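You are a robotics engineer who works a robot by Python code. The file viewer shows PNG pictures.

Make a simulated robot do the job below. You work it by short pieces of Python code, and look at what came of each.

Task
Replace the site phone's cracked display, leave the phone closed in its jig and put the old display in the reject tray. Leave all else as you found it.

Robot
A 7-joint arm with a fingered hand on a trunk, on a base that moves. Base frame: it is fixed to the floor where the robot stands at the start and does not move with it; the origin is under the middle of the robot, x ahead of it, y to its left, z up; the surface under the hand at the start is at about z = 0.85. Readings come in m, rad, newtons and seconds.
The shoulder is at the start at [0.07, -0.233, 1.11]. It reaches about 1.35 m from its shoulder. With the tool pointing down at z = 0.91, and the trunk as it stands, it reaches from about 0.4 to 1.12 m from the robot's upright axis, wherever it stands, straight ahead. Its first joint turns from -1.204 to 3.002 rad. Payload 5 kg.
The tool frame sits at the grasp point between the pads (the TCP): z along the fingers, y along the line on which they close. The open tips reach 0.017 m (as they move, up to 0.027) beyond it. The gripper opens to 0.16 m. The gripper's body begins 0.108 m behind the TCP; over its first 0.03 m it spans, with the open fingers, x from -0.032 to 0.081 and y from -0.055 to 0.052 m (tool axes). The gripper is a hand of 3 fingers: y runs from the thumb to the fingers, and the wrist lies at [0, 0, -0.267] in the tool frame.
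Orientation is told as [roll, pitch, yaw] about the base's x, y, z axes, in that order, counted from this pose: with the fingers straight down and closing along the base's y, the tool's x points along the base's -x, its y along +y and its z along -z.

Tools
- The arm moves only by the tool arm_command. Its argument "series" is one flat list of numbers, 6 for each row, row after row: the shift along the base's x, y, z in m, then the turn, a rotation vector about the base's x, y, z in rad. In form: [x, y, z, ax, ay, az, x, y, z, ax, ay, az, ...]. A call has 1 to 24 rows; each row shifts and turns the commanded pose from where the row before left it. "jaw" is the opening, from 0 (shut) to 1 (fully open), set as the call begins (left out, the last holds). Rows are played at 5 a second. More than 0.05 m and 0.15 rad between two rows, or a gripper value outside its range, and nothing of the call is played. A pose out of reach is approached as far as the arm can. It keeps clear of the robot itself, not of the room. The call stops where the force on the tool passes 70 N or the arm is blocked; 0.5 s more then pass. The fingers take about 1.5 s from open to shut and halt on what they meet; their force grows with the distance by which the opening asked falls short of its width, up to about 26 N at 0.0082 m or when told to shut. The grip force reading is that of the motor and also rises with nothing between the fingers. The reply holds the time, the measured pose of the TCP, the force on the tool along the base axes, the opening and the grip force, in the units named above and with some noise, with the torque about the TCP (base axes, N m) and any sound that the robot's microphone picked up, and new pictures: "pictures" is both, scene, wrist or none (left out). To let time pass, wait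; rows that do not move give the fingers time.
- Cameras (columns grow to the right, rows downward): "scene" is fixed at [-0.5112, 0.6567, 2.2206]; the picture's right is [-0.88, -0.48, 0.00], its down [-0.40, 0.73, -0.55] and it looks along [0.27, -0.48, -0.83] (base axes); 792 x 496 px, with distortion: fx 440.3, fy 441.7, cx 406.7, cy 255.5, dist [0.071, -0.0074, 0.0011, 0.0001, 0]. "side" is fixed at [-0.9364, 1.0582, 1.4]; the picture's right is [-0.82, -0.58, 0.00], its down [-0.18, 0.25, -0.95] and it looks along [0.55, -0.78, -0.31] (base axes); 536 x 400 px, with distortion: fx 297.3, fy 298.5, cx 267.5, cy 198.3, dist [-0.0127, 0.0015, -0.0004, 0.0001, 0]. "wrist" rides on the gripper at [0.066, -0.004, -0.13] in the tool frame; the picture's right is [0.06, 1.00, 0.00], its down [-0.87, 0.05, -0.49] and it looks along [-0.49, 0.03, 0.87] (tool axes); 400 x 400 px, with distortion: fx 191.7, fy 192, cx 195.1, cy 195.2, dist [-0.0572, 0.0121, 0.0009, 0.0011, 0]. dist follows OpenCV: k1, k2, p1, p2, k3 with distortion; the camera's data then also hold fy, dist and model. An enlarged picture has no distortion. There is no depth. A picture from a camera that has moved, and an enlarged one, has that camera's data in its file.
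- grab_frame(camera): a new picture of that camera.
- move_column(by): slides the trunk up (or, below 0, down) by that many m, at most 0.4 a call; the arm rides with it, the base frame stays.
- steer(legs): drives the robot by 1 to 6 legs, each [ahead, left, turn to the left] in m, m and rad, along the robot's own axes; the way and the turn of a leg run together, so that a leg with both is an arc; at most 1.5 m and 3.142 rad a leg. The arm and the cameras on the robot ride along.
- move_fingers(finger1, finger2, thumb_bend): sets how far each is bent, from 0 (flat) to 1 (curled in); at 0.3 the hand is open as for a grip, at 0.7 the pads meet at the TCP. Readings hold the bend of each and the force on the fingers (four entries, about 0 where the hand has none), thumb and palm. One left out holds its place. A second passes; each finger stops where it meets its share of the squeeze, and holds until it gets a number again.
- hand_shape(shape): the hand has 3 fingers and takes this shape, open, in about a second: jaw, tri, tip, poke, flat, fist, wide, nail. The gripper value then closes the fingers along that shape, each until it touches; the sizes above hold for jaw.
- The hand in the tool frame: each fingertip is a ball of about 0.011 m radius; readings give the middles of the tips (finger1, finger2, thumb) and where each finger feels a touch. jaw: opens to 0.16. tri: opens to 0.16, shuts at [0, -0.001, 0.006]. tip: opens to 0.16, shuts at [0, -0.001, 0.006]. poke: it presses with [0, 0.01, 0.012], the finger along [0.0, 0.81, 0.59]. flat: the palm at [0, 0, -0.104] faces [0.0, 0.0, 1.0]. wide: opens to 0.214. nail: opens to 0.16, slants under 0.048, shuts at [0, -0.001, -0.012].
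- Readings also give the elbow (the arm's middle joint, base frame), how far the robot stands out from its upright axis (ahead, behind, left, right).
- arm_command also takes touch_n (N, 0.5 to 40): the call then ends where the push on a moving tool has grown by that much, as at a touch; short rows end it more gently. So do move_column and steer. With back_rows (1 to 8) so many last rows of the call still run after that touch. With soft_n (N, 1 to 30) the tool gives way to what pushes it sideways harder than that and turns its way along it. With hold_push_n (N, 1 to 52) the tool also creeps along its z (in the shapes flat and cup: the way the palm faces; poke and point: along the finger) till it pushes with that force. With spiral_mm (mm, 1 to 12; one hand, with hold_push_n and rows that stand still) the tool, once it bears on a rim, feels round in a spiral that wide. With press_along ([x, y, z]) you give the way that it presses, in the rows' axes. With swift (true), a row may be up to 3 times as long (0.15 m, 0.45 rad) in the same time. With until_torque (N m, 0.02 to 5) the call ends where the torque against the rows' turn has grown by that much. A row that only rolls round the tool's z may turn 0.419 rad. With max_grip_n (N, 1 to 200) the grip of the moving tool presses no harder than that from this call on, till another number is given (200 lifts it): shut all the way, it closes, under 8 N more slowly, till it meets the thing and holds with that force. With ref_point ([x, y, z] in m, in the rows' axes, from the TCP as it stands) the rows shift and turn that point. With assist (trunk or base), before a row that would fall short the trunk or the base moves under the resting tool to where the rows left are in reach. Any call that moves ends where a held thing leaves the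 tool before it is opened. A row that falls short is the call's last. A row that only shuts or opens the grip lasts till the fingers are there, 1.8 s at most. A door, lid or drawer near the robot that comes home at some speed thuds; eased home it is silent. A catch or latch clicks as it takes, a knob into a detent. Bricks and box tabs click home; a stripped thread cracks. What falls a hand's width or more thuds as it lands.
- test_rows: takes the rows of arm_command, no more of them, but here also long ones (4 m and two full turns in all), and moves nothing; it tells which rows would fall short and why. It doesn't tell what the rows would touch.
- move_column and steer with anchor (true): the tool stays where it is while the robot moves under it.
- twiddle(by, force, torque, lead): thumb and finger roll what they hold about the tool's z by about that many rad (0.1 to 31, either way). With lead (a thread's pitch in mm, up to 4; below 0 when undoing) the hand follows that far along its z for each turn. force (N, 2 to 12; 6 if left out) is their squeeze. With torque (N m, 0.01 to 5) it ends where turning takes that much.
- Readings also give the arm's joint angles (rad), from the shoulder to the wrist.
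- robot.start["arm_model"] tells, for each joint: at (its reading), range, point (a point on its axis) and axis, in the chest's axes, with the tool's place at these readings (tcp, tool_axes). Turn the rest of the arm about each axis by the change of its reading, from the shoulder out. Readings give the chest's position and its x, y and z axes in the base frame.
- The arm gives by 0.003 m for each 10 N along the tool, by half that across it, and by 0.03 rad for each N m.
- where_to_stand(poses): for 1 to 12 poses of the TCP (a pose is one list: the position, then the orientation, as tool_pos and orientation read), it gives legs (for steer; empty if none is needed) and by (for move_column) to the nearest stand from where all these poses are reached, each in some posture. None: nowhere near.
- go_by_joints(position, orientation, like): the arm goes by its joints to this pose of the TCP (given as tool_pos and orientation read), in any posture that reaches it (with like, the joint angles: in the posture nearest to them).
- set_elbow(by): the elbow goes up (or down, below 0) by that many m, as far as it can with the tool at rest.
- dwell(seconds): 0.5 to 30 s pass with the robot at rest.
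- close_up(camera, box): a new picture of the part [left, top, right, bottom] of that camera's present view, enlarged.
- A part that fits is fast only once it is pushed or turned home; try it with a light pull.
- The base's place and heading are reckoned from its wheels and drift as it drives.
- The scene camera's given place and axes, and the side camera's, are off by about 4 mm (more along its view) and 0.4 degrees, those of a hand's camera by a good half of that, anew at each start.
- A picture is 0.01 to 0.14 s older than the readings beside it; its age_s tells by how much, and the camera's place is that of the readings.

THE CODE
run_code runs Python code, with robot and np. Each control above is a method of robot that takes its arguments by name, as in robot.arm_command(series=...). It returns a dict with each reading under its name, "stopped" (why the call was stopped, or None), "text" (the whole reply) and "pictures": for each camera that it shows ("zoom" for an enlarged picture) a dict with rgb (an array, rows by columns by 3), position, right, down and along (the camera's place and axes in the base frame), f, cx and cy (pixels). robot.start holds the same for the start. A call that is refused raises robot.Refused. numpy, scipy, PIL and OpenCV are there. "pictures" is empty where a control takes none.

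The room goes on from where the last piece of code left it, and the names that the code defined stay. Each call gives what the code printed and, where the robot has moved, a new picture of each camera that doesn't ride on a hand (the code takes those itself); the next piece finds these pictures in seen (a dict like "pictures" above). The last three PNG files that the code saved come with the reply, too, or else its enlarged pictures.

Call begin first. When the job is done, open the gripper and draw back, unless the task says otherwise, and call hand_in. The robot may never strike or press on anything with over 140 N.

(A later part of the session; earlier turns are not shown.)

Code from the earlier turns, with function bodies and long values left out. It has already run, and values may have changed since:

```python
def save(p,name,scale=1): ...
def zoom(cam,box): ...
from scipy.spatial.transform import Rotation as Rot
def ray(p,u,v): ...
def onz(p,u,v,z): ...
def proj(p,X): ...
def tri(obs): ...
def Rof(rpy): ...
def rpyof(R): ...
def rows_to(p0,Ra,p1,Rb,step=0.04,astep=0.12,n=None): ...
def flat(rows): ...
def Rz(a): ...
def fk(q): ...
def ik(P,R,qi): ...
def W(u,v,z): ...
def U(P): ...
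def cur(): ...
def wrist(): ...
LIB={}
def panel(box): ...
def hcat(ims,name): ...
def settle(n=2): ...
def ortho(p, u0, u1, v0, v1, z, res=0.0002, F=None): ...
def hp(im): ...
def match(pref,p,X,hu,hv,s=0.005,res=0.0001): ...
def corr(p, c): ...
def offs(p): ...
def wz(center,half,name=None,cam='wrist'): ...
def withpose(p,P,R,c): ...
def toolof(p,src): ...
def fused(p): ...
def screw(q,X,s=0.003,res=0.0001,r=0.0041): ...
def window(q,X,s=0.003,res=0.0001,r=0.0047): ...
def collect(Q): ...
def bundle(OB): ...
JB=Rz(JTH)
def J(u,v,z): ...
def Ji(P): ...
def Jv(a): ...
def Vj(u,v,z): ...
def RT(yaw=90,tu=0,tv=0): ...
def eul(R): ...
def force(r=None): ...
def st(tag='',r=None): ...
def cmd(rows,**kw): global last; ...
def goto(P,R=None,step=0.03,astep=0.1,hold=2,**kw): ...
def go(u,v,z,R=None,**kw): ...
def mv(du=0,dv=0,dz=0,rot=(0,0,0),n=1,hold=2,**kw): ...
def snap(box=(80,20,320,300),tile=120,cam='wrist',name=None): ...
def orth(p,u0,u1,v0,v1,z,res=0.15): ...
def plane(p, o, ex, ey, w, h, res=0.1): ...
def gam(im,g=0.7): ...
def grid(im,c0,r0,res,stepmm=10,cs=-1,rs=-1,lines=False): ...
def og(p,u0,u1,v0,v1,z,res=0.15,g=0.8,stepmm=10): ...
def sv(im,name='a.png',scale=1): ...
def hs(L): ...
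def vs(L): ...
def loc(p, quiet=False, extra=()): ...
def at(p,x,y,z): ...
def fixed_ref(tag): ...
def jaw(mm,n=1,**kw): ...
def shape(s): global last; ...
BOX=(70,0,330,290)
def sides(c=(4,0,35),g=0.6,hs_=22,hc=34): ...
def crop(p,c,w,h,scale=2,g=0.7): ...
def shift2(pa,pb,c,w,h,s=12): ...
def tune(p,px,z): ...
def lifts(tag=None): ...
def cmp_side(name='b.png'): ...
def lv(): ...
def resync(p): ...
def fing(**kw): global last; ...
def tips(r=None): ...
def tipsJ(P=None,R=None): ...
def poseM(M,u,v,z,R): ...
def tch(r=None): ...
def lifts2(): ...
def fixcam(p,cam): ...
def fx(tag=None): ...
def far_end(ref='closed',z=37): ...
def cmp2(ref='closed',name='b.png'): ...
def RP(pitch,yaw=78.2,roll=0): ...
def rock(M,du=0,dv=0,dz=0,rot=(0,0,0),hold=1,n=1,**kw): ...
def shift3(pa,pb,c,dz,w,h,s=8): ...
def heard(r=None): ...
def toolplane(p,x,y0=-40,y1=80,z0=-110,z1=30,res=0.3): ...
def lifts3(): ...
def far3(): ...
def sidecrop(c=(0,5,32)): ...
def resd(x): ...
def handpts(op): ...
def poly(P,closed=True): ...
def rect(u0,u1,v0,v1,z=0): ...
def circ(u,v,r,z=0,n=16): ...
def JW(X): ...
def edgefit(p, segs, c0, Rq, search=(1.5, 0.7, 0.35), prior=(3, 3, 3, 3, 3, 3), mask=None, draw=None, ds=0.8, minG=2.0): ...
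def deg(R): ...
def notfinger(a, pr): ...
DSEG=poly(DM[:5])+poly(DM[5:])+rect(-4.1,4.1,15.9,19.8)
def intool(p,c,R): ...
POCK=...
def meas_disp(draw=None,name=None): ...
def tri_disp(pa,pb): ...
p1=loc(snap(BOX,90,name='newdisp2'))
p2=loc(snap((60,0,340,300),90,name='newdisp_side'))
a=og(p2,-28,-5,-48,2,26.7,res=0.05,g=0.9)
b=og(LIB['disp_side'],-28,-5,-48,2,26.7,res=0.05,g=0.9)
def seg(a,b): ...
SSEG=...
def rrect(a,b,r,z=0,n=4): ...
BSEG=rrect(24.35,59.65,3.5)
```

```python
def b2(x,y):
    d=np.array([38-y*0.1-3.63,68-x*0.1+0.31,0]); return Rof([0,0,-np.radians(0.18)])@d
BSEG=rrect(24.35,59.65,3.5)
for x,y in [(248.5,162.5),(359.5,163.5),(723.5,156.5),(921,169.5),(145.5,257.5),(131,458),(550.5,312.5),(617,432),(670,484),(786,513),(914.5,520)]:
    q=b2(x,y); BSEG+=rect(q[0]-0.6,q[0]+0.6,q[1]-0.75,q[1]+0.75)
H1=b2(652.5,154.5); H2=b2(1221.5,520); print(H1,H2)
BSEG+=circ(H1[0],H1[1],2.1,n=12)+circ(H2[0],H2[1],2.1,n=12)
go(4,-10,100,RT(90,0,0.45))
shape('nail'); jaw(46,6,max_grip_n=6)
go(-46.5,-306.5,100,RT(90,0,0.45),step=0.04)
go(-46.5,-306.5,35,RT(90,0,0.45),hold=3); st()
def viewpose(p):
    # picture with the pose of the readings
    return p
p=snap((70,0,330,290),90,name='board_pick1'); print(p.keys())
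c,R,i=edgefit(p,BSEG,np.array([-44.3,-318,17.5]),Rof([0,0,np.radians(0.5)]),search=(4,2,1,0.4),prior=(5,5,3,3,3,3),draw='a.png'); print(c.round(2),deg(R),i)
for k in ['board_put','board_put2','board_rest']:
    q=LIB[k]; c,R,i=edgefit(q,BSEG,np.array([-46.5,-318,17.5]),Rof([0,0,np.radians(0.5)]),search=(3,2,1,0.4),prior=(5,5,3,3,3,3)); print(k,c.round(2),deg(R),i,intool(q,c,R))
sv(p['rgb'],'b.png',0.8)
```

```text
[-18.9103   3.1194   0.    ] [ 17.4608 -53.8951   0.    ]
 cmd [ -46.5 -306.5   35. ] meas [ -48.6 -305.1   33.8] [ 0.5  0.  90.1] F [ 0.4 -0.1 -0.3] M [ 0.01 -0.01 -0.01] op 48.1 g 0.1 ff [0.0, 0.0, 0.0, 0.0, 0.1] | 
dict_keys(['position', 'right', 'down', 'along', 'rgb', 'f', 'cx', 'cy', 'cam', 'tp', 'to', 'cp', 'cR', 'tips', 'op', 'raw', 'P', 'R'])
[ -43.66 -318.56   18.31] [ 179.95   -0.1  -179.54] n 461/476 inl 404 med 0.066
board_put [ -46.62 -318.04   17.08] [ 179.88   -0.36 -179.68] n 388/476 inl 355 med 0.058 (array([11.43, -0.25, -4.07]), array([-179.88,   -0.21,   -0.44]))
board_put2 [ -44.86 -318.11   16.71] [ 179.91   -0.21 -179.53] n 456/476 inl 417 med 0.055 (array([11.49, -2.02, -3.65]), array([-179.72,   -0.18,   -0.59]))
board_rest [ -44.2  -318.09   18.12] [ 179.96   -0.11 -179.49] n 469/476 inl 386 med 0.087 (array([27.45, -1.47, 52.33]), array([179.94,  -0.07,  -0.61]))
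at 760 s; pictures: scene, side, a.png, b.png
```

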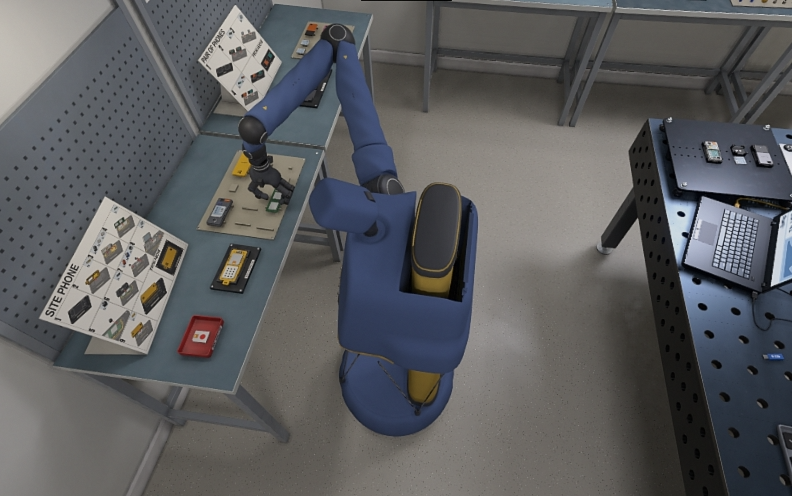

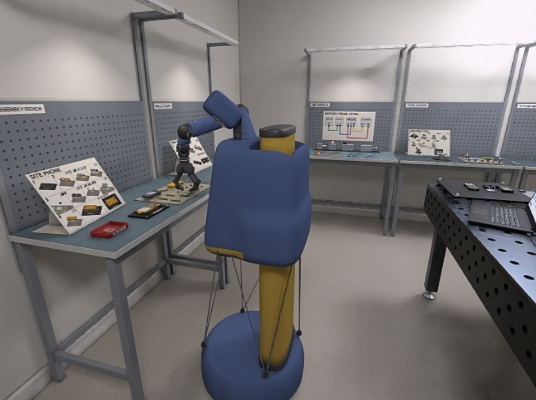

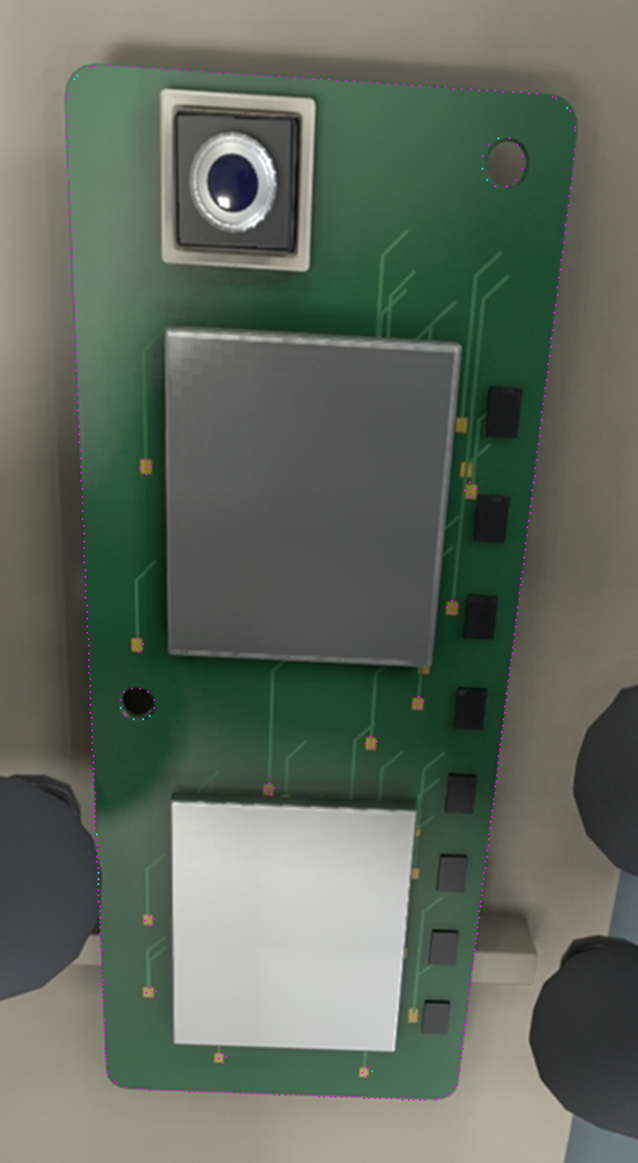

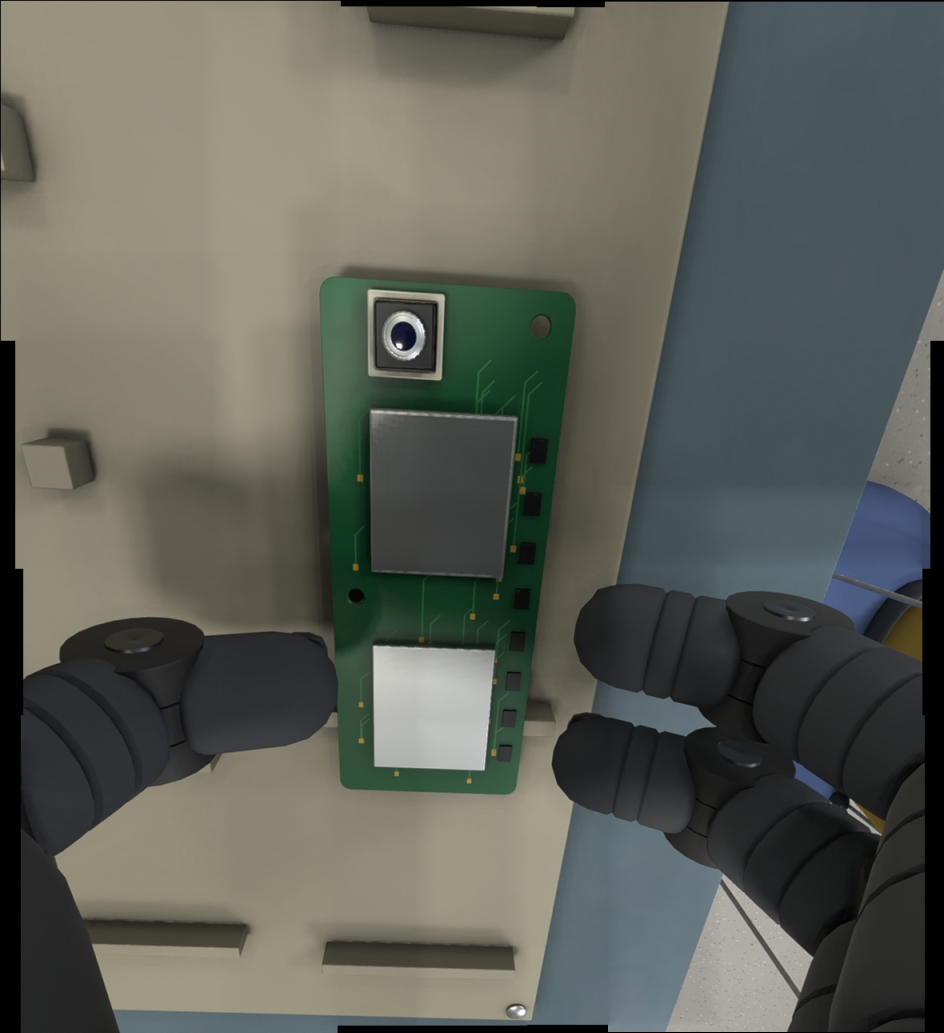

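```python
Rz=lambda d: Rot.from_euler('z',d,degrees=True).as_matrix()
def b2(x,y): return Rz(-0.18)@np.array([38-y*0.1-3.63,68-x*0.1+0.31,0])
BSEG=rrect(24.35,59.65,3.5)
for x,y in [(248.5,162.5),(359.5,163.5),(723.5,156.5),(921,169.5),(145.5,257.5),(131,458),(550.5,312.5),(617,432),(670,484),(786,513),(914.5,520)]:
    q=b2(x,y); BSEG+=rect(q[0]-0.6,q[0]+0.6,q[1]-0.75,q[1]+0.75)
H1=b2(652.5,154.5); H2=b2(1221.5,520)
BSEG+=circ(H1[0],H1[1],2.1,n=12)+circ(H2[0],H2[1],2.1,n=12)
def rel(p,c,R):
    return (c-Ji(p['P'])).round(2), deg(R)
def fit_board(p,c0,search=(3,1.5,0.7,0.35),draw=None):
    c,R,i=edgefit(p,BSEG,np.array(c0,float),Rz(0.4),search=search,prior=(5,5,3,3,3,3),draw=draw); print('board',c.round(2),deg(R),i,'in tool',intool(p,c,R),'tool',Ji(p['P']).round(2),eul(p['R']).round(2)); return c,R
fit_board(LIB['board_grip'],(4.2,-0.7,28.7)); fit_board(LIB['board_put'],(-46.6,-318,17)); c,R=fit_board(p,(-44,-318.3,18))
d=c-Ji(p['P']); du=d[0]-0.2; dv=d[1]+11.4; dz=d[2]-4.1; print(du,dv,dz)
mv(du,dv,-8,n=2,hold=2)
p=snap((70,0,330,290),90); c,R=fit_board(p,(-44,-318.3,18),draw='a.png'); print(c-Ji(p['P']))
```

```text
board [ 4.86 -0.43 31.23] [-2.55  1.42  0.84] n 339/476 inl 244 med 0.092 in tool (array([11.19, -0.8 , -6.73]), array([-1.  ,  2.43, -0.99])) tool [ 4.03 10.74 24.49] [ 0.42  0.13 89.89]
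board [ -46.63 -318.04   17.08] [0.12 0.27 0.33] n 392/476 inl 364 med 0.055 in tool (array([11.42, -0.24, -4.07]), array([ 0.21, -0.2 , -0.45])) tool [ -46.89 -306.62   12.99] [ 0.49  0.09 89.88]
board [ -43.67 -318.56   18.33] [0.03 0.   0.47] n 462/476 inl 420 med 0.062 in tool (array([12.53, -4.09, 15.81]), array([ 0.53, -0.03, -0.4 ])) tool [ -47.63 -306.03   34.17] [ 0.53  0.01 90.07]
3.7635307842615573 -1.126803414159701 -19.941131881452392
board [ -44.22 -318.68   17.81] [0.08 0.   0.44] n 467/476 inl 446 med 0.056 in tool (array([11.47,  0.48,  8.07]), array([ 0.53, -0.05, -0.39])) tool [ -43.68 -307.22   25.88] [ 0.53 -0.03 90.05]
[ -0.5434 -11.4637  -8.067 ]
at 761 s; pictures: scene, side, a.png
```

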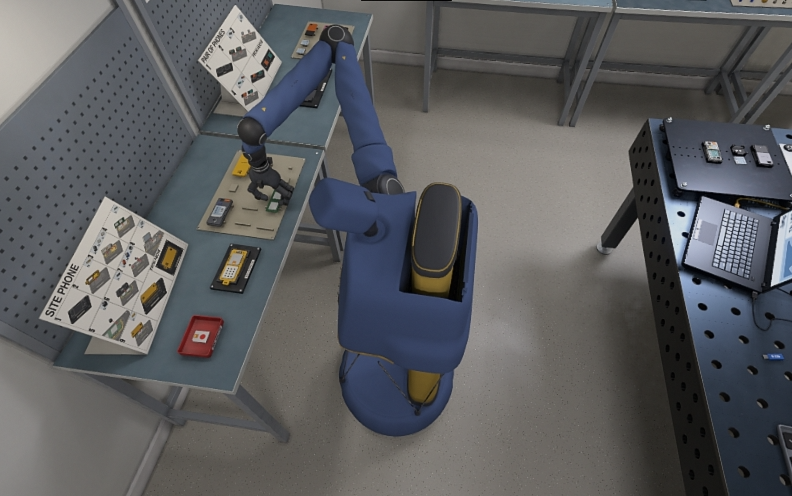

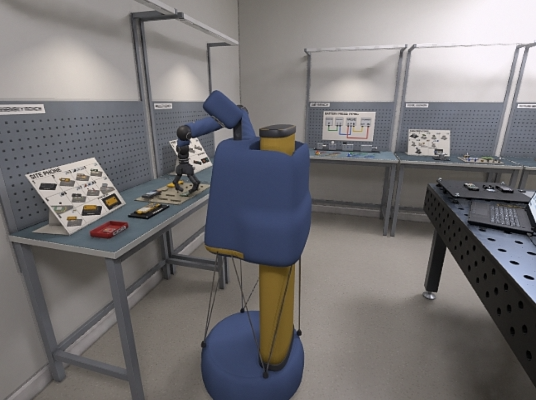

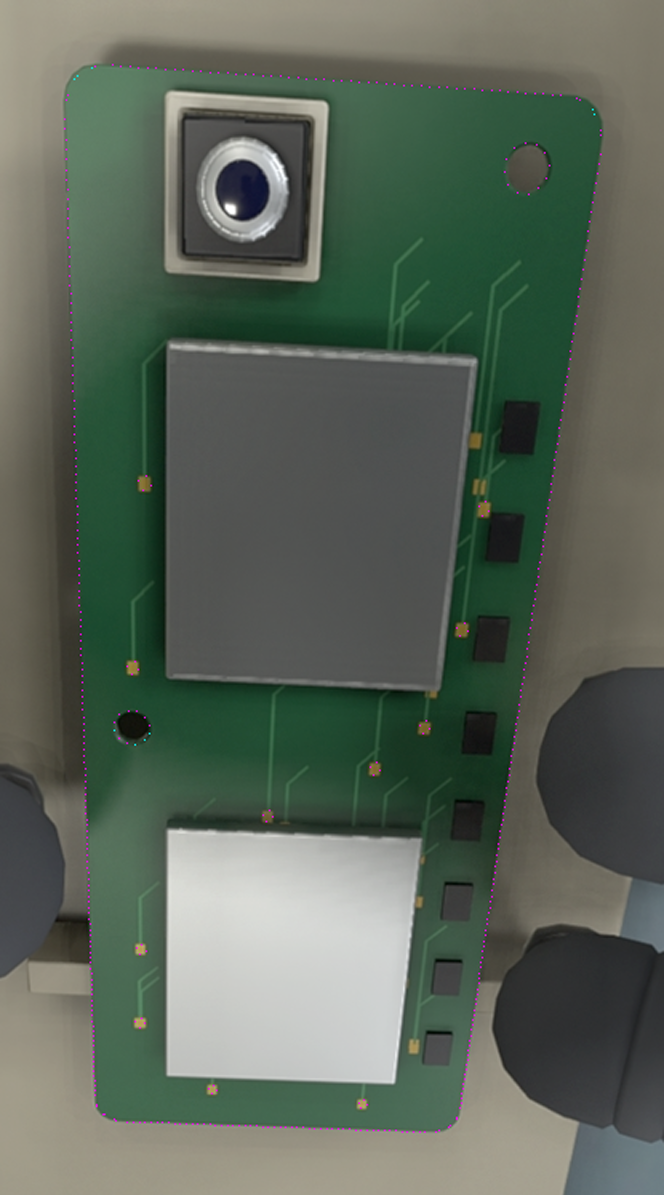

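```python
mv(-0.6,0,-12.1,n=6,hold=2,touch_n=2); st()
p=snap((70,0,330,290),90); c,R=fit_board(p,(-44,-318.3,17.6),draw='a.png'); print(c-Ji(p['P']))
```

```text
cmd [ -43.3 -307.6   14.9] meas [ -43.4 -307.1   13. ] [ 0.5  0.  90.1] F [ 0.4 -0.2  0.1] M [-0.01 -0.01  0.03] op 48.1 g 0.1 ff [0.1, 0.1, 0.0, 0.0, 0.1] | 
board [ -43.96 -318.96   17.62] [ 0.04 -0.07  0.45] n 466/476 inl 446 med 0.055 in tool (array([11.26,  0.18, -3.88]), array([ 0.56, -0.  , -0.39])) tool [ -43.83 -307.7    13.74] [ 0.49 -0.03 90.05]
[ -0.1346 -11.2647   3.8742]
at 763 s; pictures: scene, side, a.png
```

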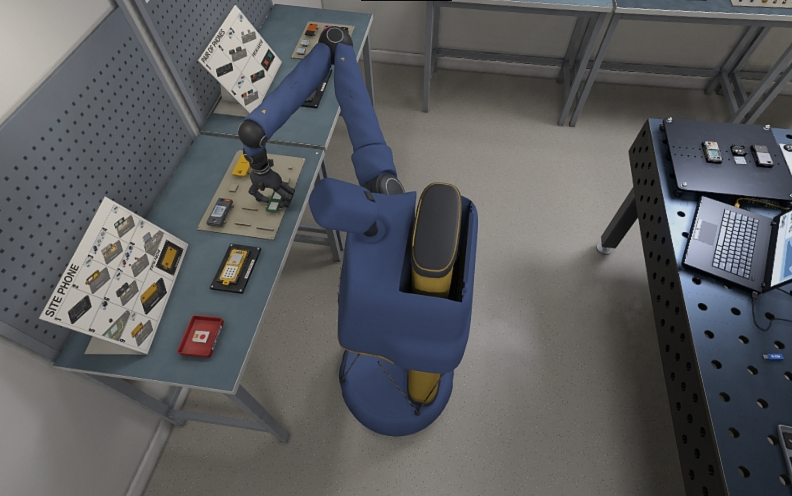

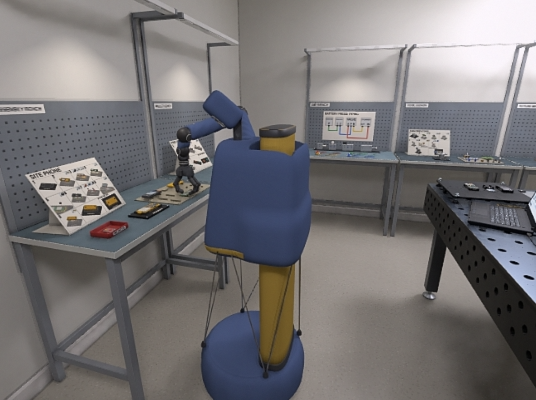

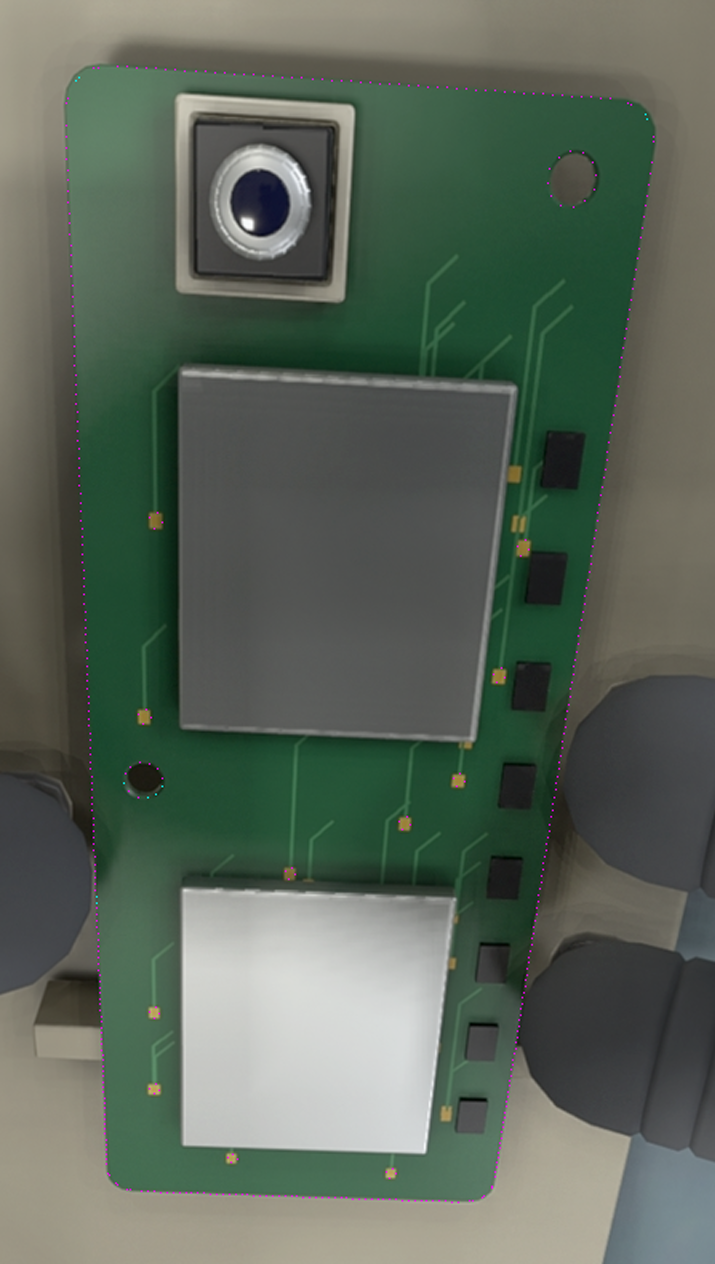

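```python
jaw(43,2,max_grip_n=6); jaw(0,8,max_grip_n=6); st('closed')
p=snap((70,0,330,290),90); c,R=fit_board(p,(-44,-318.3,17.6))
mv(0,0,10,n=5,hold=2); st('lift')
p=snap((70,0,330,290),90,name='board_held2'); c,R=fit_board(p,Ji(p['P'])+np.array([0.2,-11.3,4]),draw='a.png')
```

```text
closed cmd [ -43.3 -307.6   14.9] meas [ -43.3 -307.1   13.2] [ 0.5  0.  90.1] F [-0.1  0.   1. ] M [-0.05 -0.02  0.  ] op 37.7 g 5.3 ff [3.1, 3.2, 0.1, 0.2, 7.6] | 
board [ -43.44 -319.09   17.6 ] [0.07 0.01 0.13] n 395/476 inl 374 med 0.053 in tool (array([11.42, -0.35, -3.74]), array([ 0.47, -0.04, -0.07])) tool [ -43.83 -307.66   13.87] [ 0.48 -0.03 90.05]
lift cmd [ -43.3 -307.6   24.9] meas [ -45.5 -307.8   24.3] [ 0.5 -0.1 90.1] F [ 0.2  0.2 -0.3] M [-0.01 -0.02  0.  ] op 37.6 g 5.2 ff [3.3, 2.6, 0.0, 0.0, 7.9] | 
board [ -43.85 -319.44   27.95] [0.05 0.15 0.17] n 396/476 inl 371 med 0.059 in tool (array([11.46, -0.4 , -3.8 ]), array([ 0.36, -0.01, -0.09])) tool [ -44.31 -307.98   24.16] [ 0.51 -0.04 90.08]
at 768 s; pictures: scene, side, a.png
```

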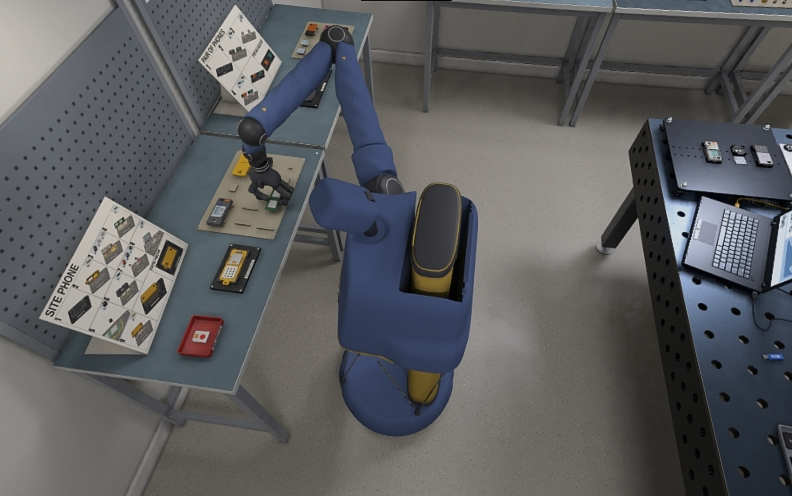

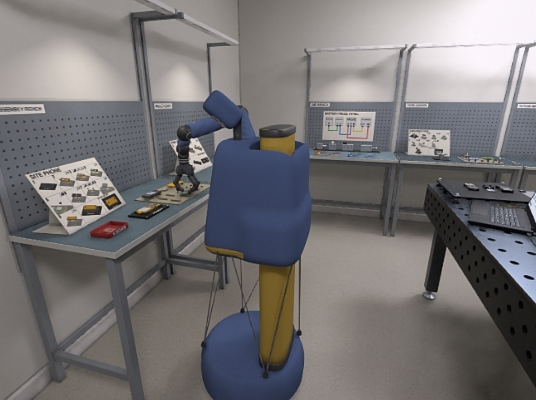

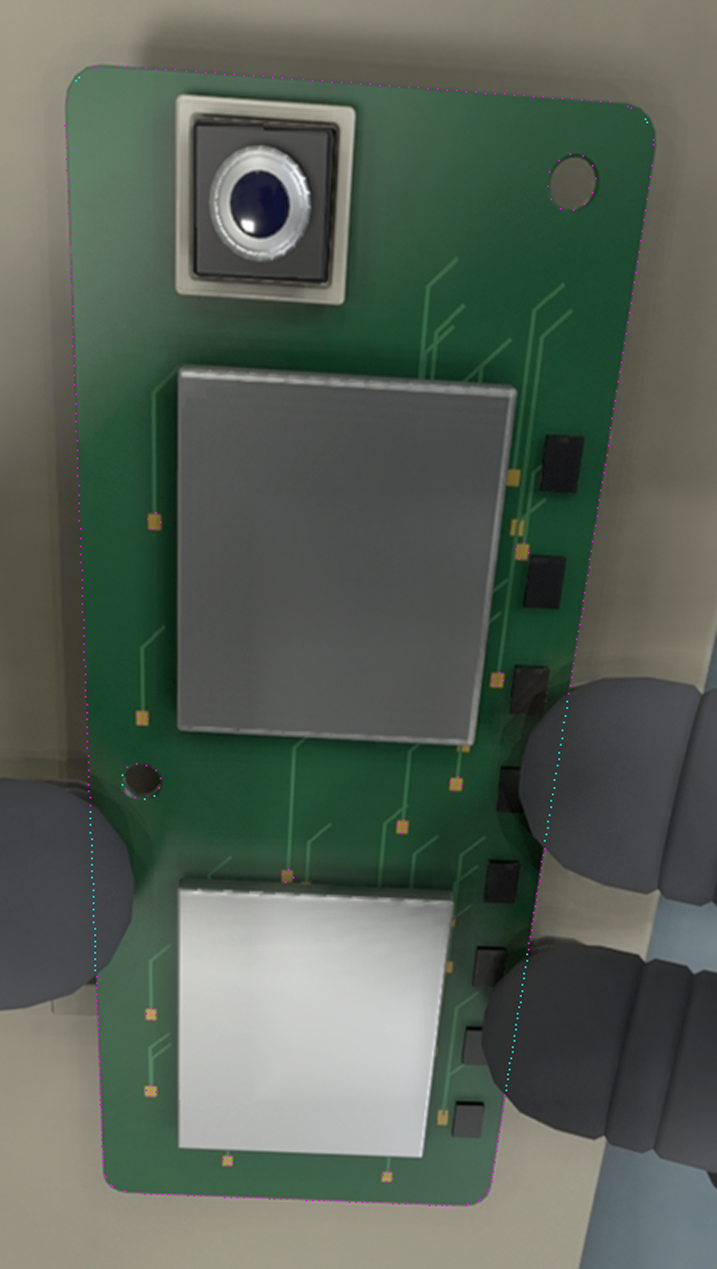

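```python
go(-43.3,-307.6,65,step=0.012,hold=1)
go(3.7,12.2,65,RT(90,0,0.45),step=0.02,hold=1)
go(3.7,12.2,34,step=0.01,hold=3); st()
SHc=np.array([4.13,0.22]); SHyaw=0.25
def meas_board(draw=None,name=None):
    p=loc(snap((70,0,330,290),90,name=name),quiet=True); Rt=JB.T@p['R']; c0=Ji(p['P'])+Rt@np.array([11.46,-0.4,-3.8])
    c,R,i=edgefit(p,BSEG,c0,Rz(eul(p['R'])[2]-89.9),search=(0.8,0.5,0.35),prior=(2,2,1,1,1,1),draw=draw)
    cs,Rs,i2=edgefit(p,SSEG,np.array([*SHc,24.7]),Rz(SHyaw),search=(0.8,0.5,0.35),prior=(3,3,0.001,0.001,0.001,3))
    e=np.array([SHc[0]-c[0],SHc[1]-c[1],SHyaw-deg(R)[2]])
    print('tool',Ji(p['P']).round(2),'board',c.round(2),deg(R),i,intool(p,c,R)[0],'| shell',cs.round(2),deg(Rs)[2],i2,'| err',e.round(2)); return e,p
err,p=meas_board(draw='a.png')
```

```text
cmd [ 3.7 12.2 34. ] meas [ 3.  12.7 33.3] [ 0.6 -0.1 90.2] F [-0.   0.1 -0.4] M [ 0.01  0.02 -0.01] op 37.6 g 5.3 ff [3.0, 2.0, 0.1, 0.0, 6.8] | 
tool [ 3.17 12.93 33.14] board [ 3.63  1.49 37.28] [-0.27  0.27  0.09] n 384/476 inl 350 med 0.066 [11.44 -0.4  -4.15] | shell [ 4.16  0.2  24.7 ] 0.25 n 252/354 inl 225 med 0.052 | err [ 0.5  -1.27  0.16]
at 774 s; pictures: scene, side, a.png
```

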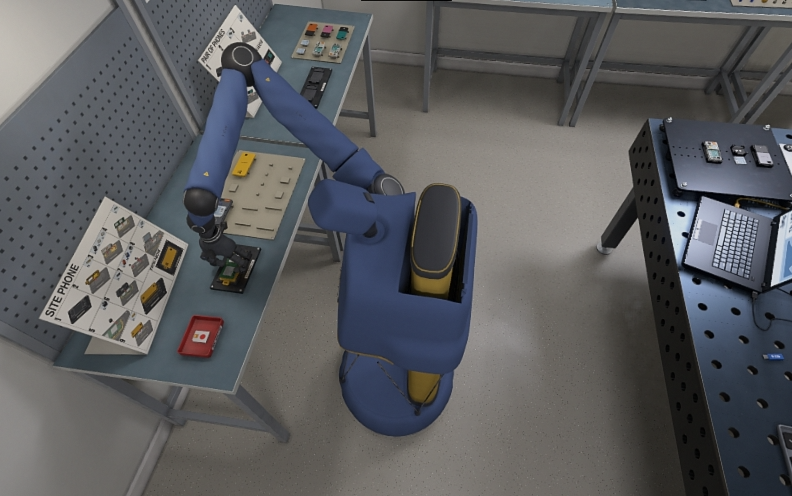

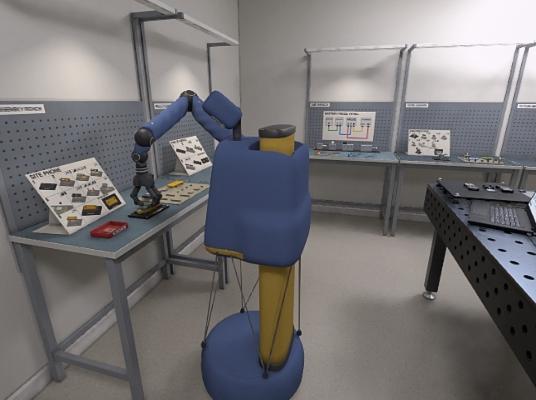

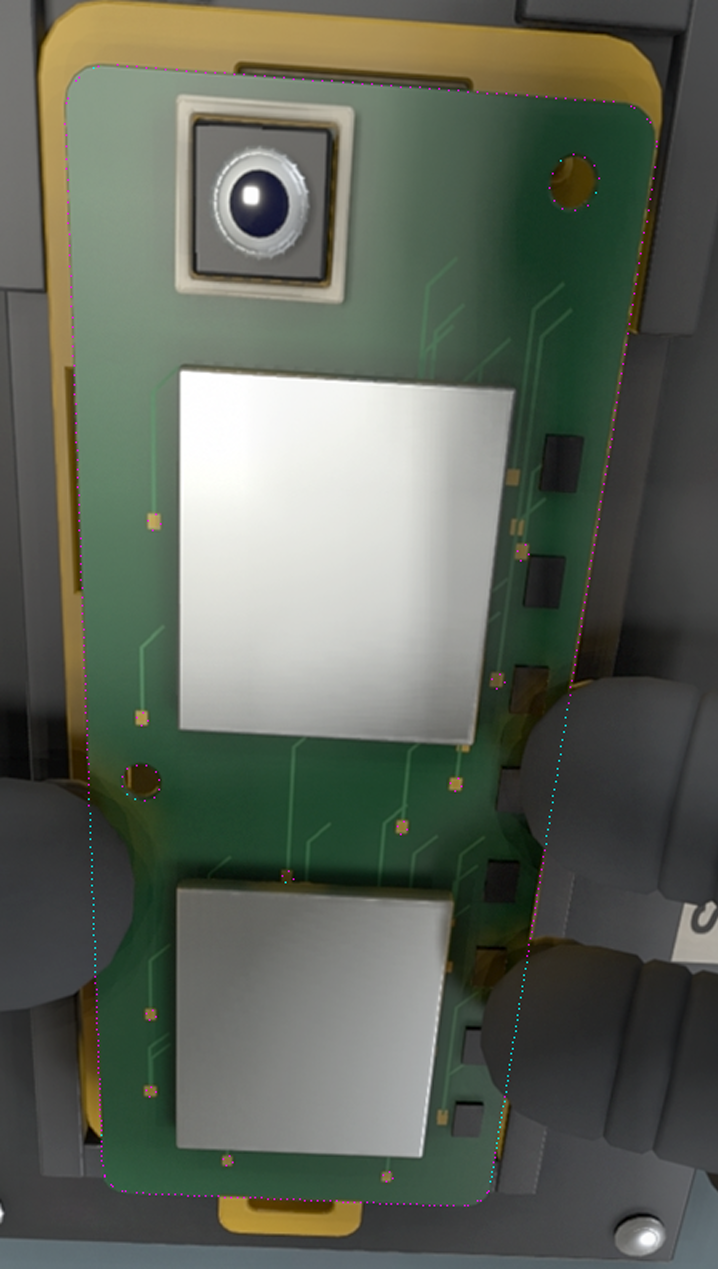

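```python
mv(err[0]*0.9,err[1]*0.9,3,rot=(0,0,err[2]),hold=1)
mv(0,0,-5.5,hold=2); st()
err,p=meas_board(draw='a.png')
```

```text
cmd [ 4.2 11.1 31.5] meas [ 3.4 11.7 31. ] [ 0.6 -0.1 90.2] F [ 0.1 -0.2 -0.6] M [ 0.01 -0.04 -0.01] op 37.6 g 5.3 ff [3.1, 2.0, 0.0, 0.0, 6.9] | 
tool [ 3.49 11.73 30.14] board [ 3.99  0.22 33.98] [0.06 0.27 0.15] n 395/476 inl 355 med 0.058 [11.51 -0.45 -3.86] | shell [ 4.18  0.2  24.7 ] 0.24 n 243/354 inl 222 med 0.052 | err [0.14 0.   0.1 ]
at 775 s; pictures: scene, side, a.png
```

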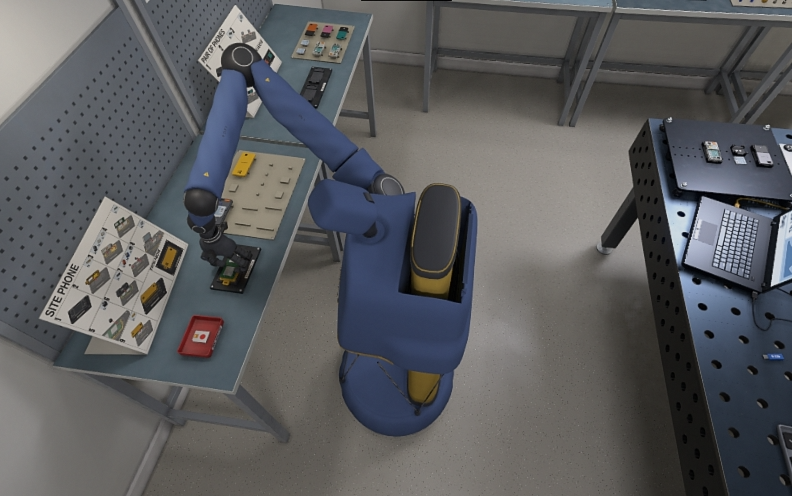

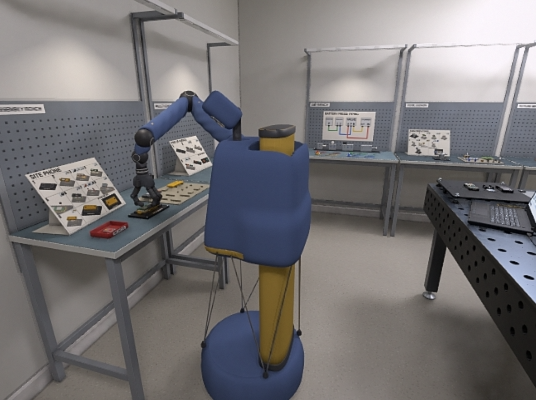

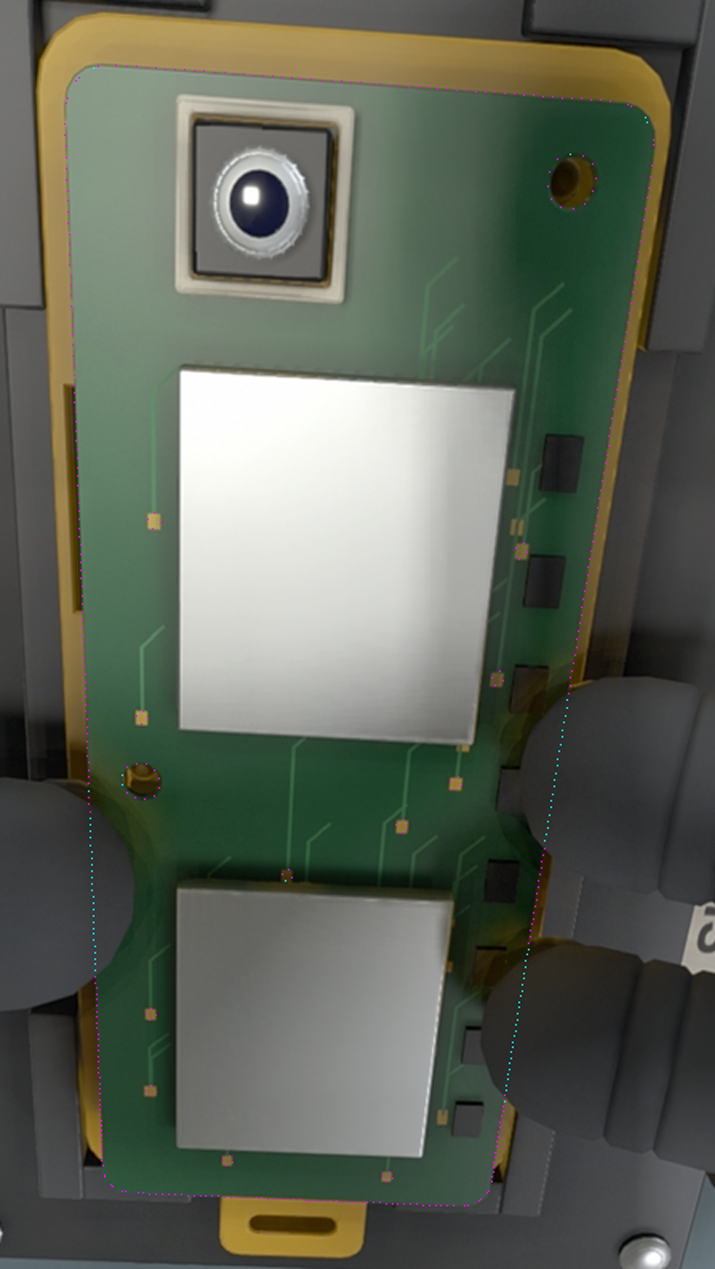

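```python
mv(0.1,0,-6.5,rot=(0,0,0.05),n=10,hold=2,touch_n=1.2); st()
err,p=meas_board(draw='a.png')
```

```text
cmd [ 4.3 11.1 25. ] meas [ 3.3 11.  24.7] [ 0.6 -0.1 90.2] F [ 0.2 -0.2 -0.3] M [-0.01  0.01 -0.02] op 37.6 g 4.9 ff [3.2, 2.2, 0.0, 0.0, 7.0] | 
tool [ 2.9  11.28 25.15] board [ 3.47 -0.23 29.01] [0.19 1.02 0.17] n 390/476 inl 356 med 0.063 [11.51 -0.51 -3.88] | shell [ 3.78  0.19 24.7 ] 0.2 n 262/354 inl 248 med 0.079 | err [0.66 0.45 0.08]
at 778 s; pictures: scene, side, a.png
```

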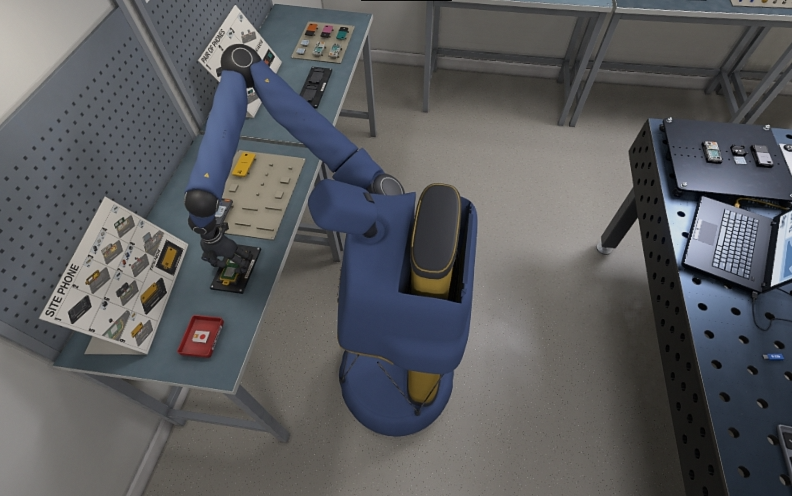

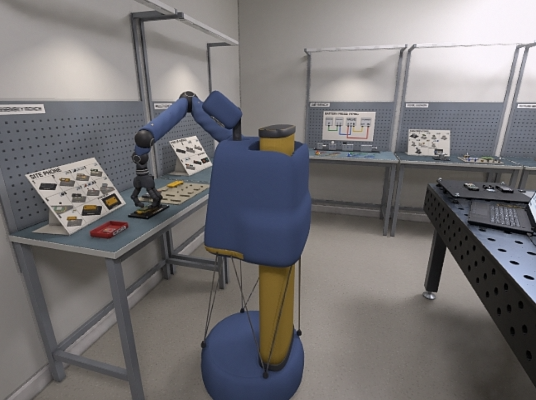

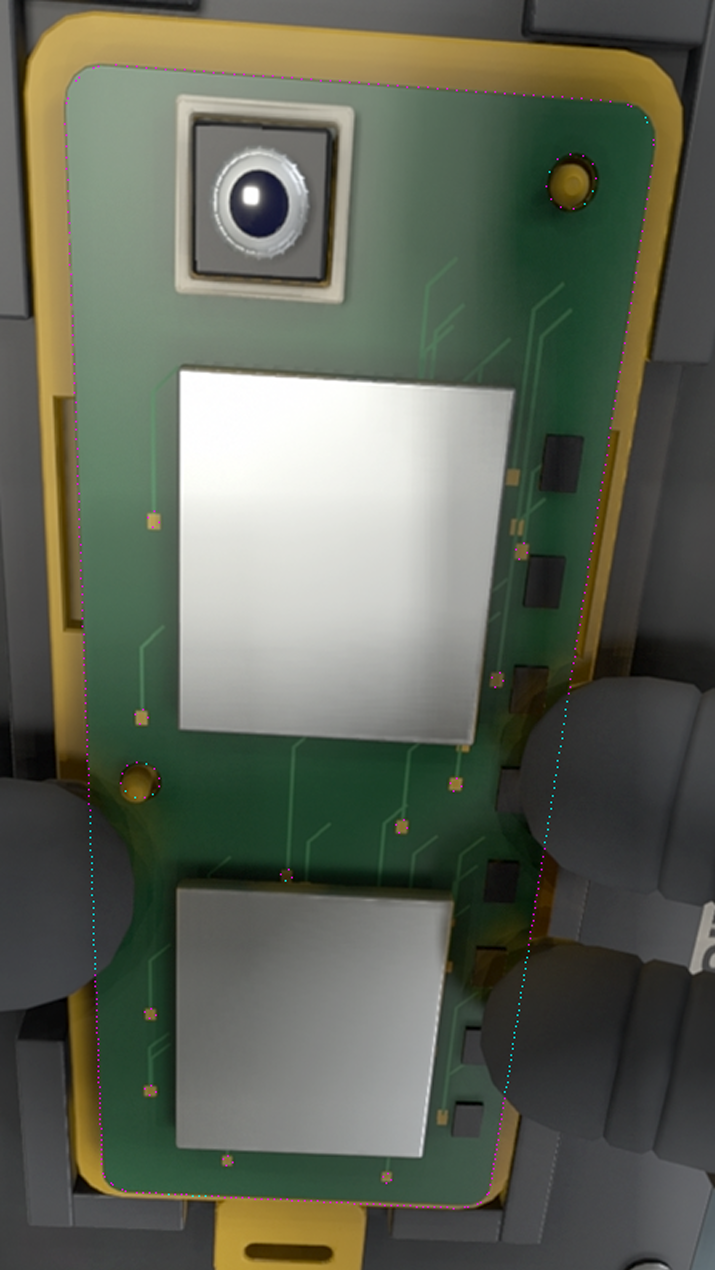

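```python
mv(0.5,0.3,-1.0,n=3,hold=2,touch_n=1.2); st()
err,p=meas_board()
jaw(44,5); st('open')
mv(0,0,15,n=5,hold=1); mv(0,0,25,n=2,hold=1); jaw(100,5)
ref=LIB['board1']; goto(ref['P'],ref['R']); p1=loc(snap(BOX,90,name='board_back1'))
ref=LIB['board_side']; goto(ref['P'],ref['R'],hold=3); p2=loc(snap((60,0,340,300),90,name='board_back_side'))
for q in (p1,p2,LIB['board1'],LIB['board_side']):
    c,R,i=edgefit(q,BSEG,np.array([3.7,-0.2,28.7]),Rz(0.2),search=(1,0.5,0.35),prior=(3,3,1,1,1,1)); print(c.round(2),deg(R),i)
sv(vs([og(p1,-30,38,-68,68,28.7,res=0.13),og(LIB['board1'],-30,38,-68,68,28.7,res=0.13)]),'a.png')
sv(vs([og(p2,-38,38,-68,68,28.7,res=0.13),og(LIB['board_side'],-38,38,-68,68,28.7,res=0.13)]),'b.png')
```

```text
cmd [ 3.3 12.8 25. ] meas [ 3.3 12.8 25. ] [ 0.6 -0.1 90.2] F [-0.2  0.1  0.3] M [-0.03 -0.02  0.01] op 37.6 g 4.6 ff [3.2, 2.5, 0.0, 0.0, 7.0] | stopped in row 2: the force on the tool changed by as much as was asked; the commanded pose now lies on the row's line, as far along as the tool got
tool [ 3.34 12.06 25.  ] board [ 3.82  0.59 28.89] [0.01 0.66 0.13] n 398/476 inl 369 med 0.064 [11.47 -0.43 -3.91] | shell [ 3.77  0.35 24.7 ] 0.15 n 263/354 inl 247 med 0.080 | err [ 0.31 -0.37  0.12]
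open cmd [ 3.3 12.8 25. ] meas [ 3.3 12.7 24.9] [ 0.6 -0.1 90.2] F [ 0.  -0.3 -0.1] M [-0.01  0.03  0.  ] op 42.6 g 0.0 ff [0.0, 0.0, 0.0, 0.0, 0.0] | 
loc [3, 4, 5, 7] rms mm 0.06 tool [ 5.55 48.78 74.33] [-0.01  0.27 90.05] cmd [ 5.9  49.84 74.7 ] [ 0.    0.14 90.09]
loc [3, 4, 6] rms mm 0.05 tool [11.55 -1.81 79.81] [ -0.07 -34.95  -0.02] cmd [11.63 -0.18 79.38] [  0.09 -34.91  -0.05]
[ 4.64  0.7  28.94] [0.08 0.08 0.04] n 468/476 inl 449 med 0.076
[ 3.95  0.88 29.04] [-0.03 -0.12  0.09] n 451/476 inl 431 med 0.043
[ 3.64 -0.34 28.82] [0.18 0.04 0.17] n 462/476 inl 422 med 0.056
[ 3.1  -0.14 28.95] [-0.07 -0.16  0.32] n 456/476 inl 430 med 0.048
at 790 s; pictures: scene, side, a.png, b.png
```

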